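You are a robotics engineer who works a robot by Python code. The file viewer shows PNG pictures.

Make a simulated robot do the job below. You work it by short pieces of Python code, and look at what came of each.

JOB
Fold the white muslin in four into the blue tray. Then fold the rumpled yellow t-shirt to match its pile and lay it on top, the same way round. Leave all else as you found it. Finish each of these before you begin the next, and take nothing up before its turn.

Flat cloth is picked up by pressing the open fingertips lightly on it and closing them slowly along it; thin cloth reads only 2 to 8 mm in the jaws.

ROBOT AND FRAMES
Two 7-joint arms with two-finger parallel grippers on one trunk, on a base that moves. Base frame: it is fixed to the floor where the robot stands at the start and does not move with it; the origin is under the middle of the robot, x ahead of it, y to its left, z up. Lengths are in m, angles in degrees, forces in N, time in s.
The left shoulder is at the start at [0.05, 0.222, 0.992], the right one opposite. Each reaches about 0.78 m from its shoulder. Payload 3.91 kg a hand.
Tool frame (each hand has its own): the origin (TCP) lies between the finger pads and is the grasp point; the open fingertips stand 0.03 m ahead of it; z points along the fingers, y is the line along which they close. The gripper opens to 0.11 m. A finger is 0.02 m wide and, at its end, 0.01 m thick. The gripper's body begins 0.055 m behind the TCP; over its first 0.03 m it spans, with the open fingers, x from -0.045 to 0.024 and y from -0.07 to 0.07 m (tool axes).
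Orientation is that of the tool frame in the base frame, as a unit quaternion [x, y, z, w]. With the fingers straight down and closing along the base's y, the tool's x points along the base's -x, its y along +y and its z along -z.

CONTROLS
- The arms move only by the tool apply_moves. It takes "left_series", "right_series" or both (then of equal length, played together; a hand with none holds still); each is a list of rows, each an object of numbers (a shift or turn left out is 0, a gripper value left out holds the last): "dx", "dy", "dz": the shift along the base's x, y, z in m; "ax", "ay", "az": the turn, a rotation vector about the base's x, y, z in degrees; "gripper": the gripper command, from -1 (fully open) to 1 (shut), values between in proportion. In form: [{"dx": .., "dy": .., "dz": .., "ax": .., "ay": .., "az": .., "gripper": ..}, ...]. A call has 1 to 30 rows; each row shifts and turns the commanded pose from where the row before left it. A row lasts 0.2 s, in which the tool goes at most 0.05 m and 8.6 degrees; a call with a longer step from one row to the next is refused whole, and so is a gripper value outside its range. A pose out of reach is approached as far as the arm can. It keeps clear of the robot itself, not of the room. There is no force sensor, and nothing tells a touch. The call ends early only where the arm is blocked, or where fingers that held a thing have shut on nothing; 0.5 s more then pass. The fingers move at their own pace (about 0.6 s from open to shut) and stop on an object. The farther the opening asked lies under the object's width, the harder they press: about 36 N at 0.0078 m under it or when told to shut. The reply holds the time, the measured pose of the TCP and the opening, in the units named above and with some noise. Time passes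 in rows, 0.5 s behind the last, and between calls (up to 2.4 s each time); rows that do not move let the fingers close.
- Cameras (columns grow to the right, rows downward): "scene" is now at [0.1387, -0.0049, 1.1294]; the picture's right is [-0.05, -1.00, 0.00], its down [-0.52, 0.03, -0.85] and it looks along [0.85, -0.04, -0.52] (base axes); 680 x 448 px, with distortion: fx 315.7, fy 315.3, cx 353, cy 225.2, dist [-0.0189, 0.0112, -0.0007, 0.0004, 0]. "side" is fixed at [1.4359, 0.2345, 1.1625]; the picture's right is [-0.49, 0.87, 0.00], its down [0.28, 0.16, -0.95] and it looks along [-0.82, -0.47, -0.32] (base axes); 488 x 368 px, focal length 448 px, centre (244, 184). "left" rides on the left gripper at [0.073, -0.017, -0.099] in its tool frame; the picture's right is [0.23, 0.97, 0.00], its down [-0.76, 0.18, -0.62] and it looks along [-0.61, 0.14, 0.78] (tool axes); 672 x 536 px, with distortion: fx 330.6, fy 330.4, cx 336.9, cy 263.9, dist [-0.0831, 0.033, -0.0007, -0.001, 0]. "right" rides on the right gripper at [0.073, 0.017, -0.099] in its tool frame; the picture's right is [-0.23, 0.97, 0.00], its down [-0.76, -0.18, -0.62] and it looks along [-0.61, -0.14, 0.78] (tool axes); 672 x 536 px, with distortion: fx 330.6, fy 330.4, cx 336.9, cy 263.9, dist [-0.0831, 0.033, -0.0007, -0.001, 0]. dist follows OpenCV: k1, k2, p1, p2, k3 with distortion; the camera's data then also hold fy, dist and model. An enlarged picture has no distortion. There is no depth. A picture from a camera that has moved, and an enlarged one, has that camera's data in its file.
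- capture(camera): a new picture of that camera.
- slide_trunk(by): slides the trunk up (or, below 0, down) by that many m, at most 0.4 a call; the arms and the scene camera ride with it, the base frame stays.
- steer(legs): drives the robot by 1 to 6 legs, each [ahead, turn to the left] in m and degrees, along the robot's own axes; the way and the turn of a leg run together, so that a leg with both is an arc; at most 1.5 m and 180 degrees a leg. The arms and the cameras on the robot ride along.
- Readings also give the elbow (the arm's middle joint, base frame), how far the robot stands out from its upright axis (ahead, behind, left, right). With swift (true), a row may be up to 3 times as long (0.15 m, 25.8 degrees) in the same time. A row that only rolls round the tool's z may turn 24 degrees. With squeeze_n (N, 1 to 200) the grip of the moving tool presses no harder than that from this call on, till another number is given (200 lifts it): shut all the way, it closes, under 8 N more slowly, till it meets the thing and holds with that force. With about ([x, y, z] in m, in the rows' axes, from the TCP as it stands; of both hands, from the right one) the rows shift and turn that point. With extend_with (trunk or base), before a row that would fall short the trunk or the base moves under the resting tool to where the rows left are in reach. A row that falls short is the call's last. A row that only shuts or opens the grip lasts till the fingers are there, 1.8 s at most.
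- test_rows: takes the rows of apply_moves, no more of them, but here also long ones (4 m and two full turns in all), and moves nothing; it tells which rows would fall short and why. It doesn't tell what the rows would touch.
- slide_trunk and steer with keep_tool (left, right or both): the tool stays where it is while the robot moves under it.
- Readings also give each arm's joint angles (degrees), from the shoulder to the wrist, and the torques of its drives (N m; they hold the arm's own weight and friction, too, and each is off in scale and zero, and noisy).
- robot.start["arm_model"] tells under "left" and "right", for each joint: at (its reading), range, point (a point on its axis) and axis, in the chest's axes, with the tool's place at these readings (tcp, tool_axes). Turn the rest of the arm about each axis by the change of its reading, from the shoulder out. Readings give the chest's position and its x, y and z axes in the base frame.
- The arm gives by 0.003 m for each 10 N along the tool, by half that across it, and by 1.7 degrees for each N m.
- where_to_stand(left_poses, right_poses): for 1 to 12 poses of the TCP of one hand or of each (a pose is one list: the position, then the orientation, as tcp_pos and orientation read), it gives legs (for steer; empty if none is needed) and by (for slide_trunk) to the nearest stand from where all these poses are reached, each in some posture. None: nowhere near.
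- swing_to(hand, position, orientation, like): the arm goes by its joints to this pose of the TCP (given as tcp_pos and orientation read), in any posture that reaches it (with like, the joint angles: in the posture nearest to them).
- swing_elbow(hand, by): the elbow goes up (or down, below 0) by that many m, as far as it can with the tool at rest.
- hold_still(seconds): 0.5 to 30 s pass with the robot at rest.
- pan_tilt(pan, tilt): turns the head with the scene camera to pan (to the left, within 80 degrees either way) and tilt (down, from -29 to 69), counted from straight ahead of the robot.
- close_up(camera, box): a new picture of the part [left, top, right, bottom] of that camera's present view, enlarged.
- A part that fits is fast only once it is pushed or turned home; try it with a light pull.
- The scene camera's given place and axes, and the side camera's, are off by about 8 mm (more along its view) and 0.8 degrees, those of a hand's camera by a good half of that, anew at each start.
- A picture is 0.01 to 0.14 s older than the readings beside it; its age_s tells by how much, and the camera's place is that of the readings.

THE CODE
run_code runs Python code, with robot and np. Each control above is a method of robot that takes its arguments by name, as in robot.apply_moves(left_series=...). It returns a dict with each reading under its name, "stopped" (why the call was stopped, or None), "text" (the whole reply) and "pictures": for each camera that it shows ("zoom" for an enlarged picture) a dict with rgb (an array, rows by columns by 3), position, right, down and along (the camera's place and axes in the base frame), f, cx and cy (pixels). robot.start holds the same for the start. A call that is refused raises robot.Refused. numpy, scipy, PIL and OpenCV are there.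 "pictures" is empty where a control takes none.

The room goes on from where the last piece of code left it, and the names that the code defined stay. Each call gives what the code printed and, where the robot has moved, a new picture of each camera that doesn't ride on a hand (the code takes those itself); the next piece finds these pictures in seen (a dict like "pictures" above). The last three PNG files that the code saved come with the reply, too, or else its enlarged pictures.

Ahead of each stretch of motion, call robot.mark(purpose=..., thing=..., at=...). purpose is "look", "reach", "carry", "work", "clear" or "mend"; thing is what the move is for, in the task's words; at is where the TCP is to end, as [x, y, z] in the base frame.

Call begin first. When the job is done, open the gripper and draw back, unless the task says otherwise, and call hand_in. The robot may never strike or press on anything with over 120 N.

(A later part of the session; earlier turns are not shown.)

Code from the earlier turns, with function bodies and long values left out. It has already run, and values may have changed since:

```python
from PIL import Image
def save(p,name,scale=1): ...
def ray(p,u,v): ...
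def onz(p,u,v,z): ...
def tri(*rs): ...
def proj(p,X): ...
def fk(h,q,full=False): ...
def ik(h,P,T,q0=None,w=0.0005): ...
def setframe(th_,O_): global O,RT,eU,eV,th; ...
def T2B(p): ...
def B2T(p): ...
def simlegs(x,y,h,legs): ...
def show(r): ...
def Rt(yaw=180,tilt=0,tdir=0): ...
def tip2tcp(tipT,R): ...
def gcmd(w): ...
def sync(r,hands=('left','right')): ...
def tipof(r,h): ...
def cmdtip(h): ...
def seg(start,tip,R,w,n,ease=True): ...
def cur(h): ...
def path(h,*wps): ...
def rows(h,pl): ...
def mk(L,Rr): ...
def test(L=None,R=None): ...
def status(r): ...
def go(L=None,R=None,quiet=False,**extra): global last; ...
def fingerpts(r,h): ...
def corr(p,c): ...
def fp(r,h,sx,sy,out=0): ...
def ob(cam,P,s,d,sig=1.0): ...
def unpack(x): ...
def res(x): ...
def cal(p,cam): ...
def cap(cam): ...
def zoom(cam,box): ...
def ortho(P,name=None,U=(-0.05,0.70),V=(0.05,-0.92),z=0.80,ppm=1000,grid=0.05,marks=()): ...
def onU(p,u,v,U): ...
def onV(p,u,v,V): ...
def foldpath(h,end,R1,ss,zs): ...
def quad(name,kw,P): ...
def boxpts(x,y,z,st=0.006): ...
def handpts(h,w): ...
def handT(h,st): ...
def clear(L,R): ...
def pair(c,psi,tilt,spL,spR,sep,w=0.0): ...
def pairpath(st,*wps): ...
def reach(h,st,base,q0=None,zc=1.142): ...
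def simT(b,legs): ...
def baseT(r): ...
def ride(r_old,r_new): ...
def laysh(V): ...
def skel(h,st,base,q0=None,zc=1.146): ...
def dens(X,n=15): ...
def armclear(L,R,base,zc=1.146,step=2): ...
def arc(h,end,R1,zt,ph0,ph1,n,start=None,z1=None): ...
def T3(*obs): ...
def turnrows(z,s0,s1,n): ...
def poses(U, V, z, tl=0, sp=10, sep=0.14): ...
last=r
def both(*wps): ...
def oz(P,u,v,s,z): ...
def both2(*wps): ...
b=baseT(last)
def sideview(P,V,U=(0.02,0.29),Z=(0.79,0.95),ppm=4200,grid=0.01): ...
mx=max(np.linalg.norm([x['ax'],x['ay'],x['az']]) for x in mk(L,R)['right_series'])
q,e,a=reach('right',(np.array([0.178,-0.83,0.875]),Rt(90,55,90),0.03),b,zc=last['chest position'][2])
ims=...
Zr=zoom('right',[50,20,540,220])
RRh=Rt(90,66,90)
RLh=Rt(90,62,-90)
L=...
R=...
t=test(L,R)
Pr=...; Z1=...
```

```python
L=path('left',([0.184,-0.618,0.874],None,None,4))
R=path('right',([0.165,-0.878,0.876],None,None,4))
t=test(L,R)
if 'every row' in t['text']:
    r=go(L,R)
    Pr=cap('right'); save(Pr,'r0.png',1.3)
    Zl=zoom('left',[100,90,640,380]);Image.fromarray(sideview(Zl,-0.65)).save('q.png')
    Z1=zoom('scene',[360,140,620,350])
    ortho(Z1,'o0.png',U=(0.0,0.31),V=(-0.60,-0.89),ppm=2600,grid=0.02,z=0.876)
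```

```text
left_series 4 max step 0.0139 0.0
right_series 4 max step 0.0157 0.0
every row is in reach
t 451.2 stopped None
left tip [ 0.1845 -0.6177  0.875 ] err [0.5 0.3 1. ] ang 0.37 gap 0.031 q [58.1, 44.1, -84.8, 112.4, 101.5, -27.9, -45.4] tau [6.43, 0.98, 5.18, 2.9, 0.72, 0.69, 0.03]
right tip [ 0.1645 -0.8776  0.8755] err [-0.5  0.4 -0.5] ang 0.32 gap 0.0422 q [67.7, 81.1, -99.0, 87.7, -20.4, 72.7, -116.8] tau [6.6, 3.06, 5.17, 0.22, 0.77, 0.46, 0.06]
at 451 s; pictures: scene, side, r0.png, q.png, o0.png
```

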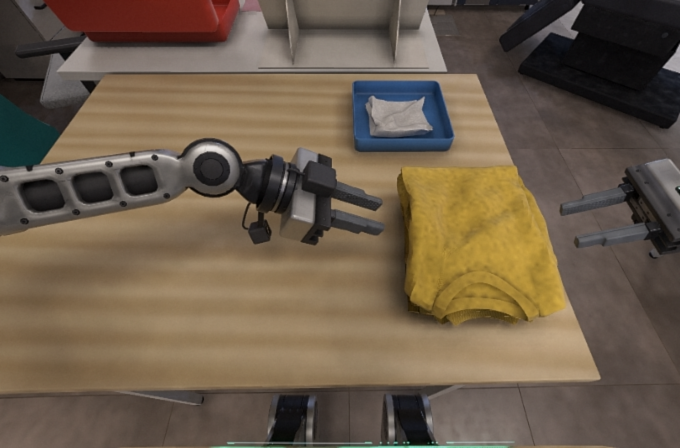

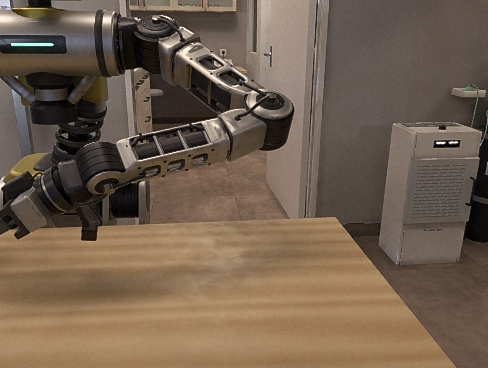

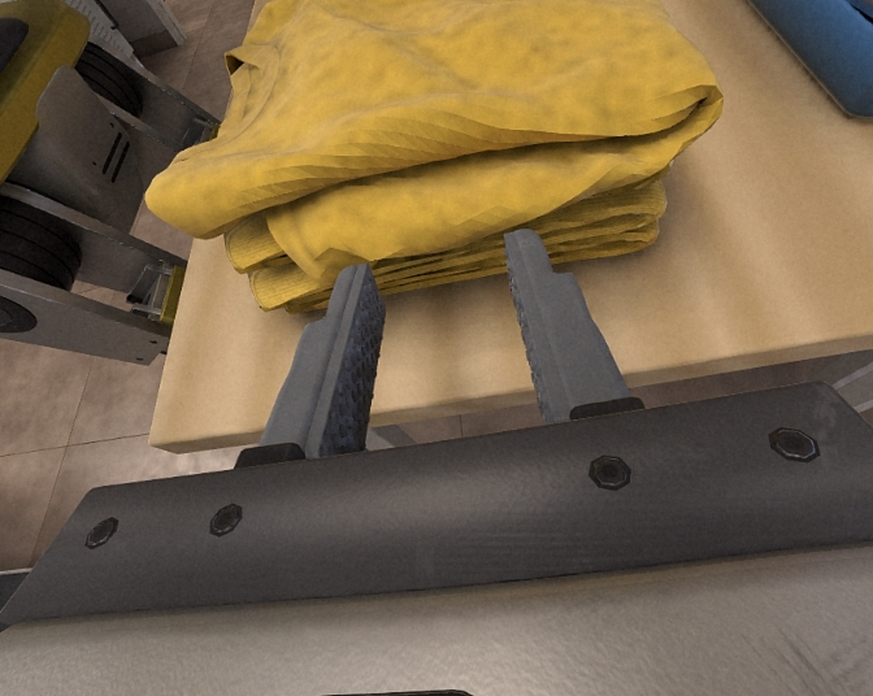

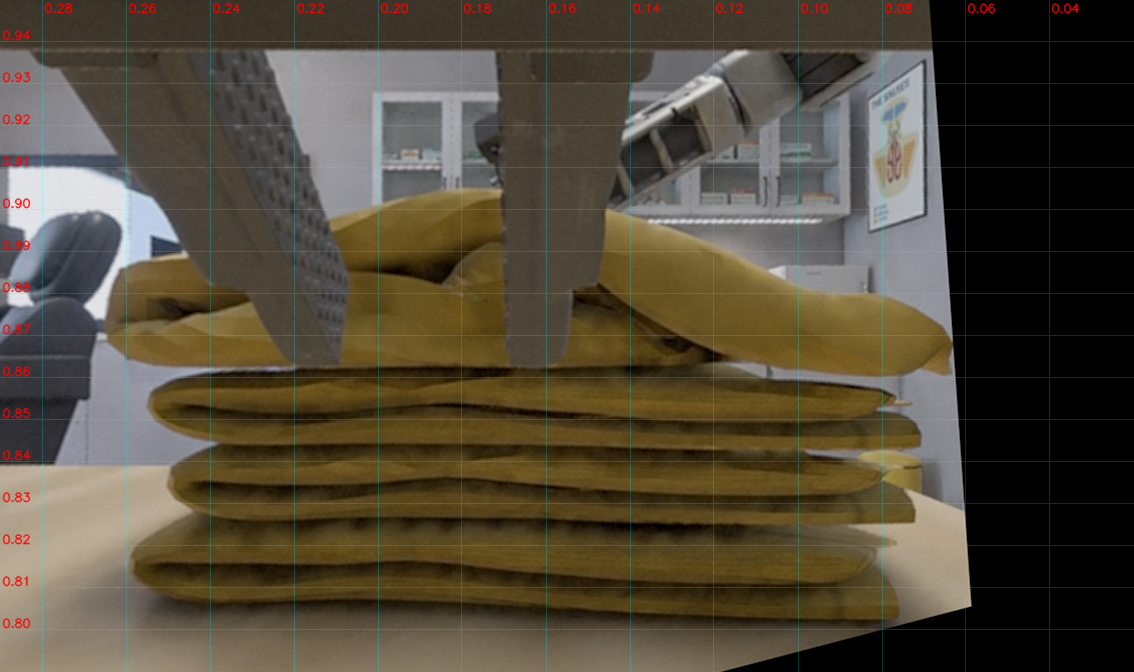

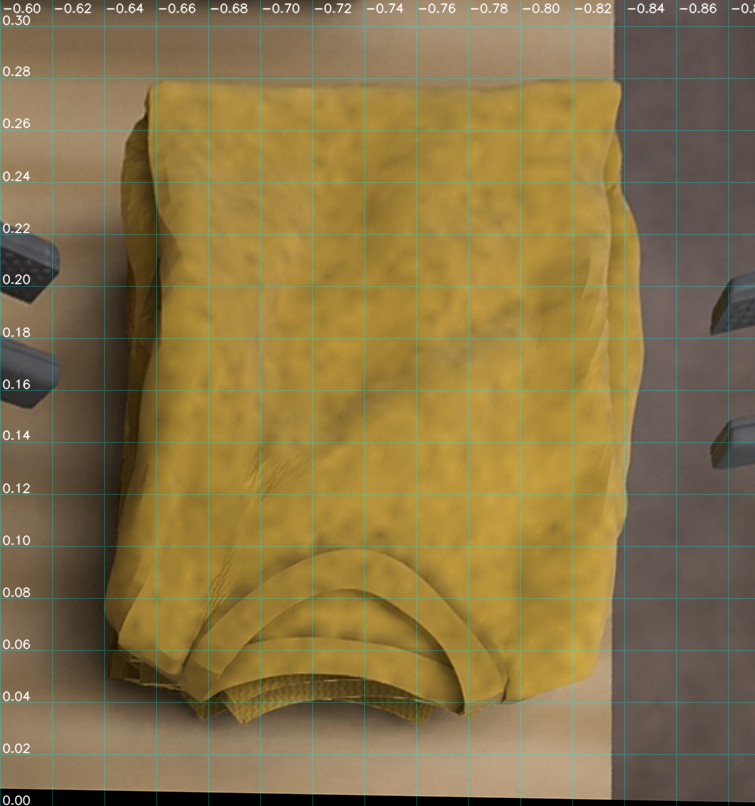

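```python
robot.mark(purpose="work",thing="yellow t-shirt, pat it flat",at=[float(x) for x in tip2tcp(np.array([0.172,-0.685,0.877]),Rt(90,62,-90))])
L=path('left',([0.180,-0.635,0.912],None,0.020,2,False),([0.172,-0.680,0.922],None,0.016,2,False),([0.172,-0.684,0.876],None,None,4),(None,None,None,2))
R=path('right',([0.17,-0.93,0.98],Rt(90,35,90),0.11,10))
print(clear(L,R))
t=test(L,R)
if 'every row' in t['text']:
    r=go(L,R)
    r=go(path('left',([0.172,-0.678,0.925],None,None,3),([0.172,-0.60,0.925],None,0.05,3,False)),None)
    Zl=zoom('left',[100,40,640,380]);Image.fromarray(sideview(Zl,-0.66)).save('q.png')
    Z1=zoom('scene',[360,140,620,350]); save(Z1,'z1.png',1.6)
    ortho(Z1,'o0.png',U=(0.0,0.31),V=(-0.60,-0.89),ppm=2600,grid=0.02,z=0.876)
```

```text
[246 242 224 207 213 222 233 243 251 256]
left_series 10 max step 0.0234 0.0
right_series 10 max step 0.0158 3.94
every row is in reach
t 453.7 stopped None
left tip [ 0.1731 -0.6841  0.8793] err [ 1.1 -0.1  3.3] ang 0.55 gap 0.016 q [62.5, 32.7, -90.6, 110.2, 84.7, -23.1, -24.8] tau [5.42, 0.93, 2.71, 1.41, 0.17, -0.5, 0.03]
right tip [ 0.1695 -0.9293  0.9799] err [-0.5  0.7 -0.1] ang 0.33 gap 0.1101 q [86.1, 88.8, -82.5, 101.3, -55.3, 86.5, -78.5] tau [6.87, 0.8, 6.11, 0.16, 0.45, -0.24, 0.13]
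t 455.7 stopped None
left tip [ 0.1728 -0.6001  0.9258] err [ 0.8 -0.1  0.8] ang 0.28 gap 0.0499 q [63.9, 49.8, -83.4, 120.4, 102.5, -30.7, -39.2] tau [6.07, 2.03, 4.75, 2.7, 0.48, 0.89, 0.18]
right tip [ 0.1698 -0.9296  0.9797] err [-0.2  0.4 -0.3] ang 0.25 gap 0.1101 q [86.1, 88.8, -82.5, 101.3, -55.3, 86.5, -78.5] tau [6.35, 0.41, 5.81, 0.03, 0.49, -0.13, 0.11]
at 456 s; pictures: scene, side, q.png, z1.png, o0.png
```

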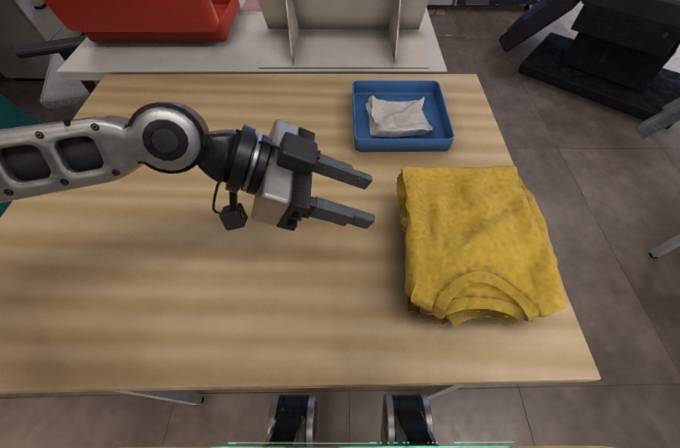

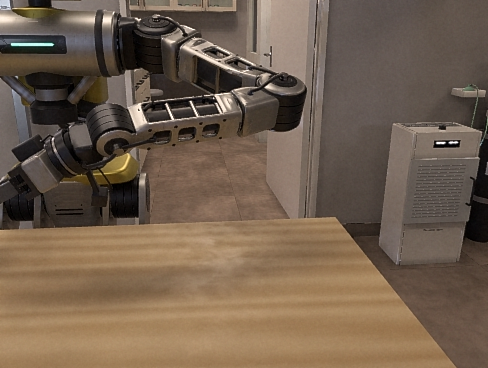

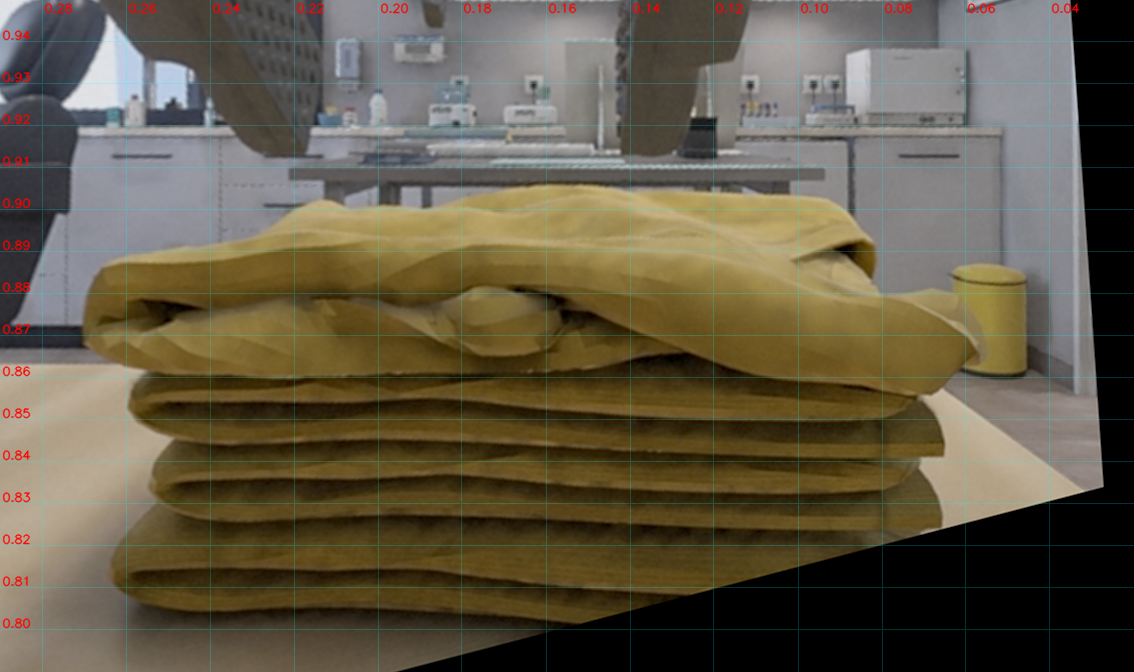

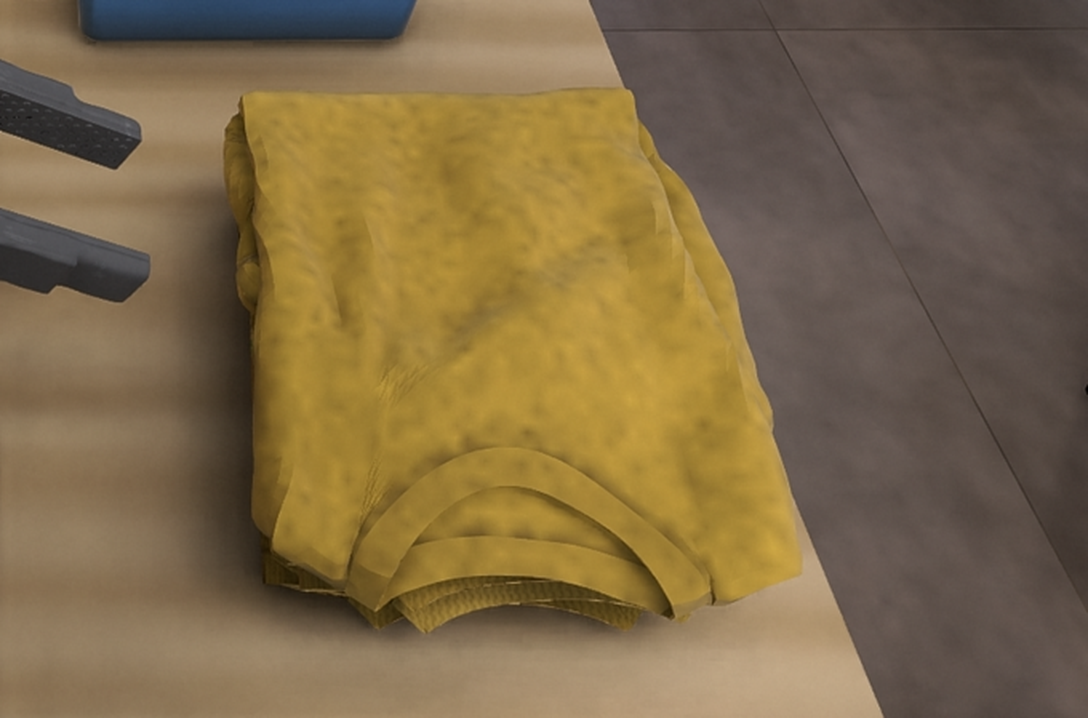

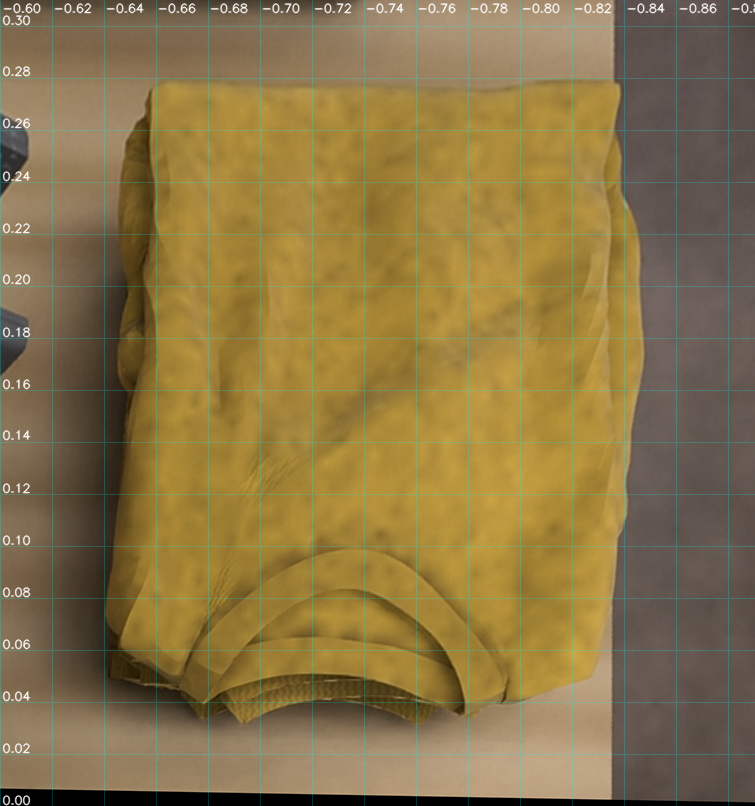

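```python
robot.mark(purpose="clear",thing="yellow t-shirt on its pile",at=[float(x) for x in tip2tcp(np.array([0.17,-0.42,0.98]),Rt(90,30,-90))])
L=path('left',([0.17,-0.42,0.98],Rt(90,30,-90),0.11,7))
t=test(L,None)
if 'every row' in t['text']:
    r=go(L,None)
    Zt=zoom('scene',[340,70,470,165]); save(Zt,'z2.png',1.5)
    ortho(Zt,'o0.png',U=(0.37,0.61),V=(-0.56,-0.81),ppm=3000,grid=0.02,z=0.812)
    Z1=zoom('scene',[360,140,620,350]); save(Z1,'z1.png',1.5)
```

```text
left_series 7 max step 0.0331 5.85
every row is in reach
t 457.5 stopped None
left tip [ 0.1708 -0.4201  0.9805] err [ 0.8 -0.1  0.5] ang 0.43 gap 0.1101 q [84.7, 69.6, -77.6, 125.6, 109.6, -71.9, -35.0] tau [5.62, 0.75, 4.43, -0.65, 0.43, 0.56, 0.2]
right tip [ 0.1698 -0.9295  0.9796] err [-0.2  0.5 -0.4] ang 0.25 gap 0.1101 q [86.1, 88.8, -82.5, 101.3, -55.3, 86.5, -78.5] tau [6.56, 0.43, 5.78, -0.17, 0.54, -0.14, 0.1]
at 458 s; pictures: scene, side, z2.png, o0.png, z1.png
```

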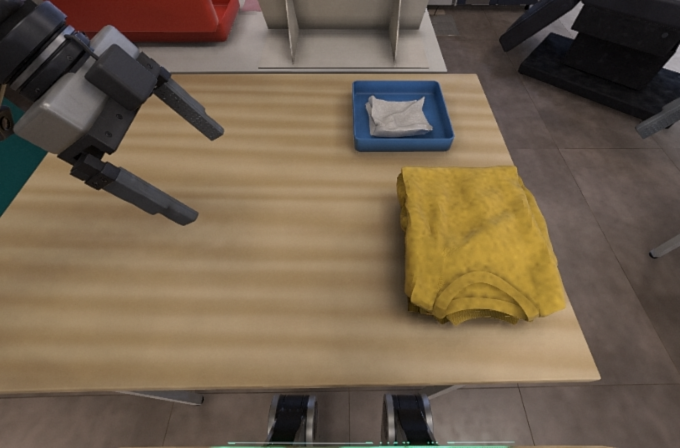

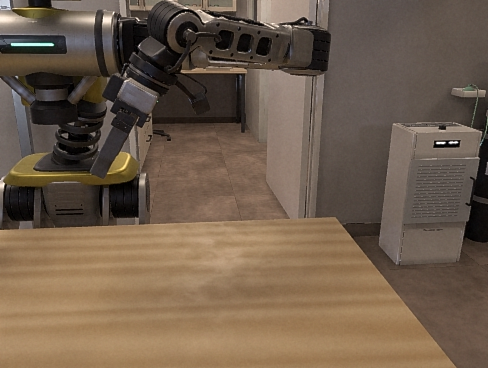

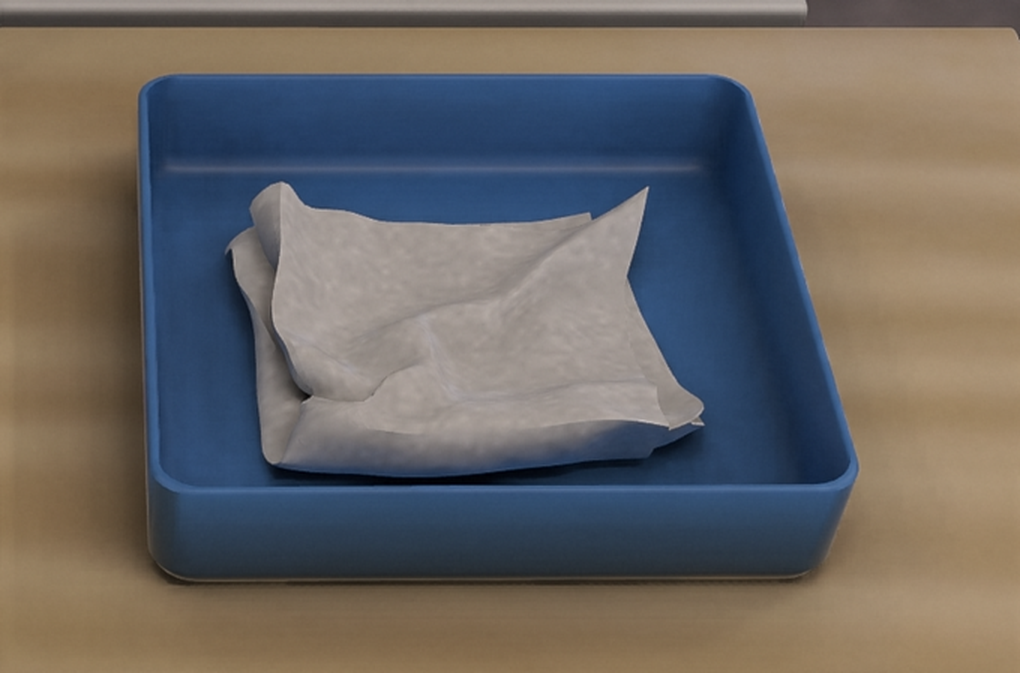

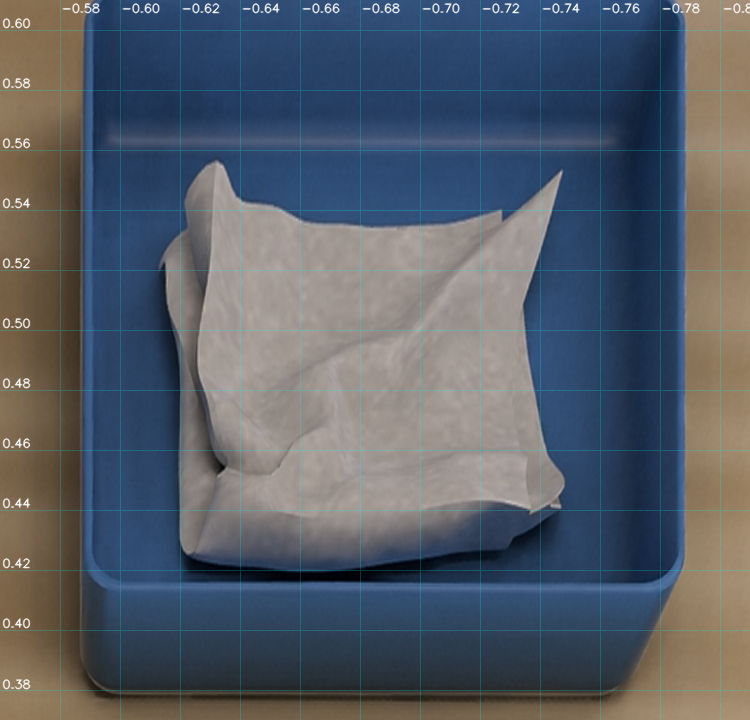

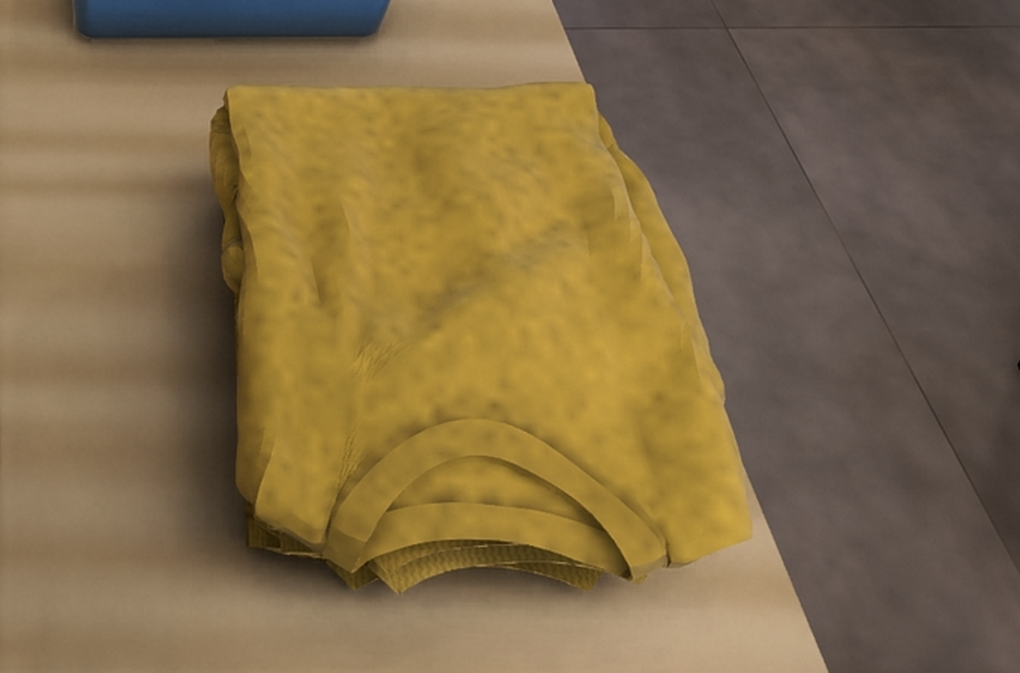

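Request:
hand_in()

```text
Handed in.
```

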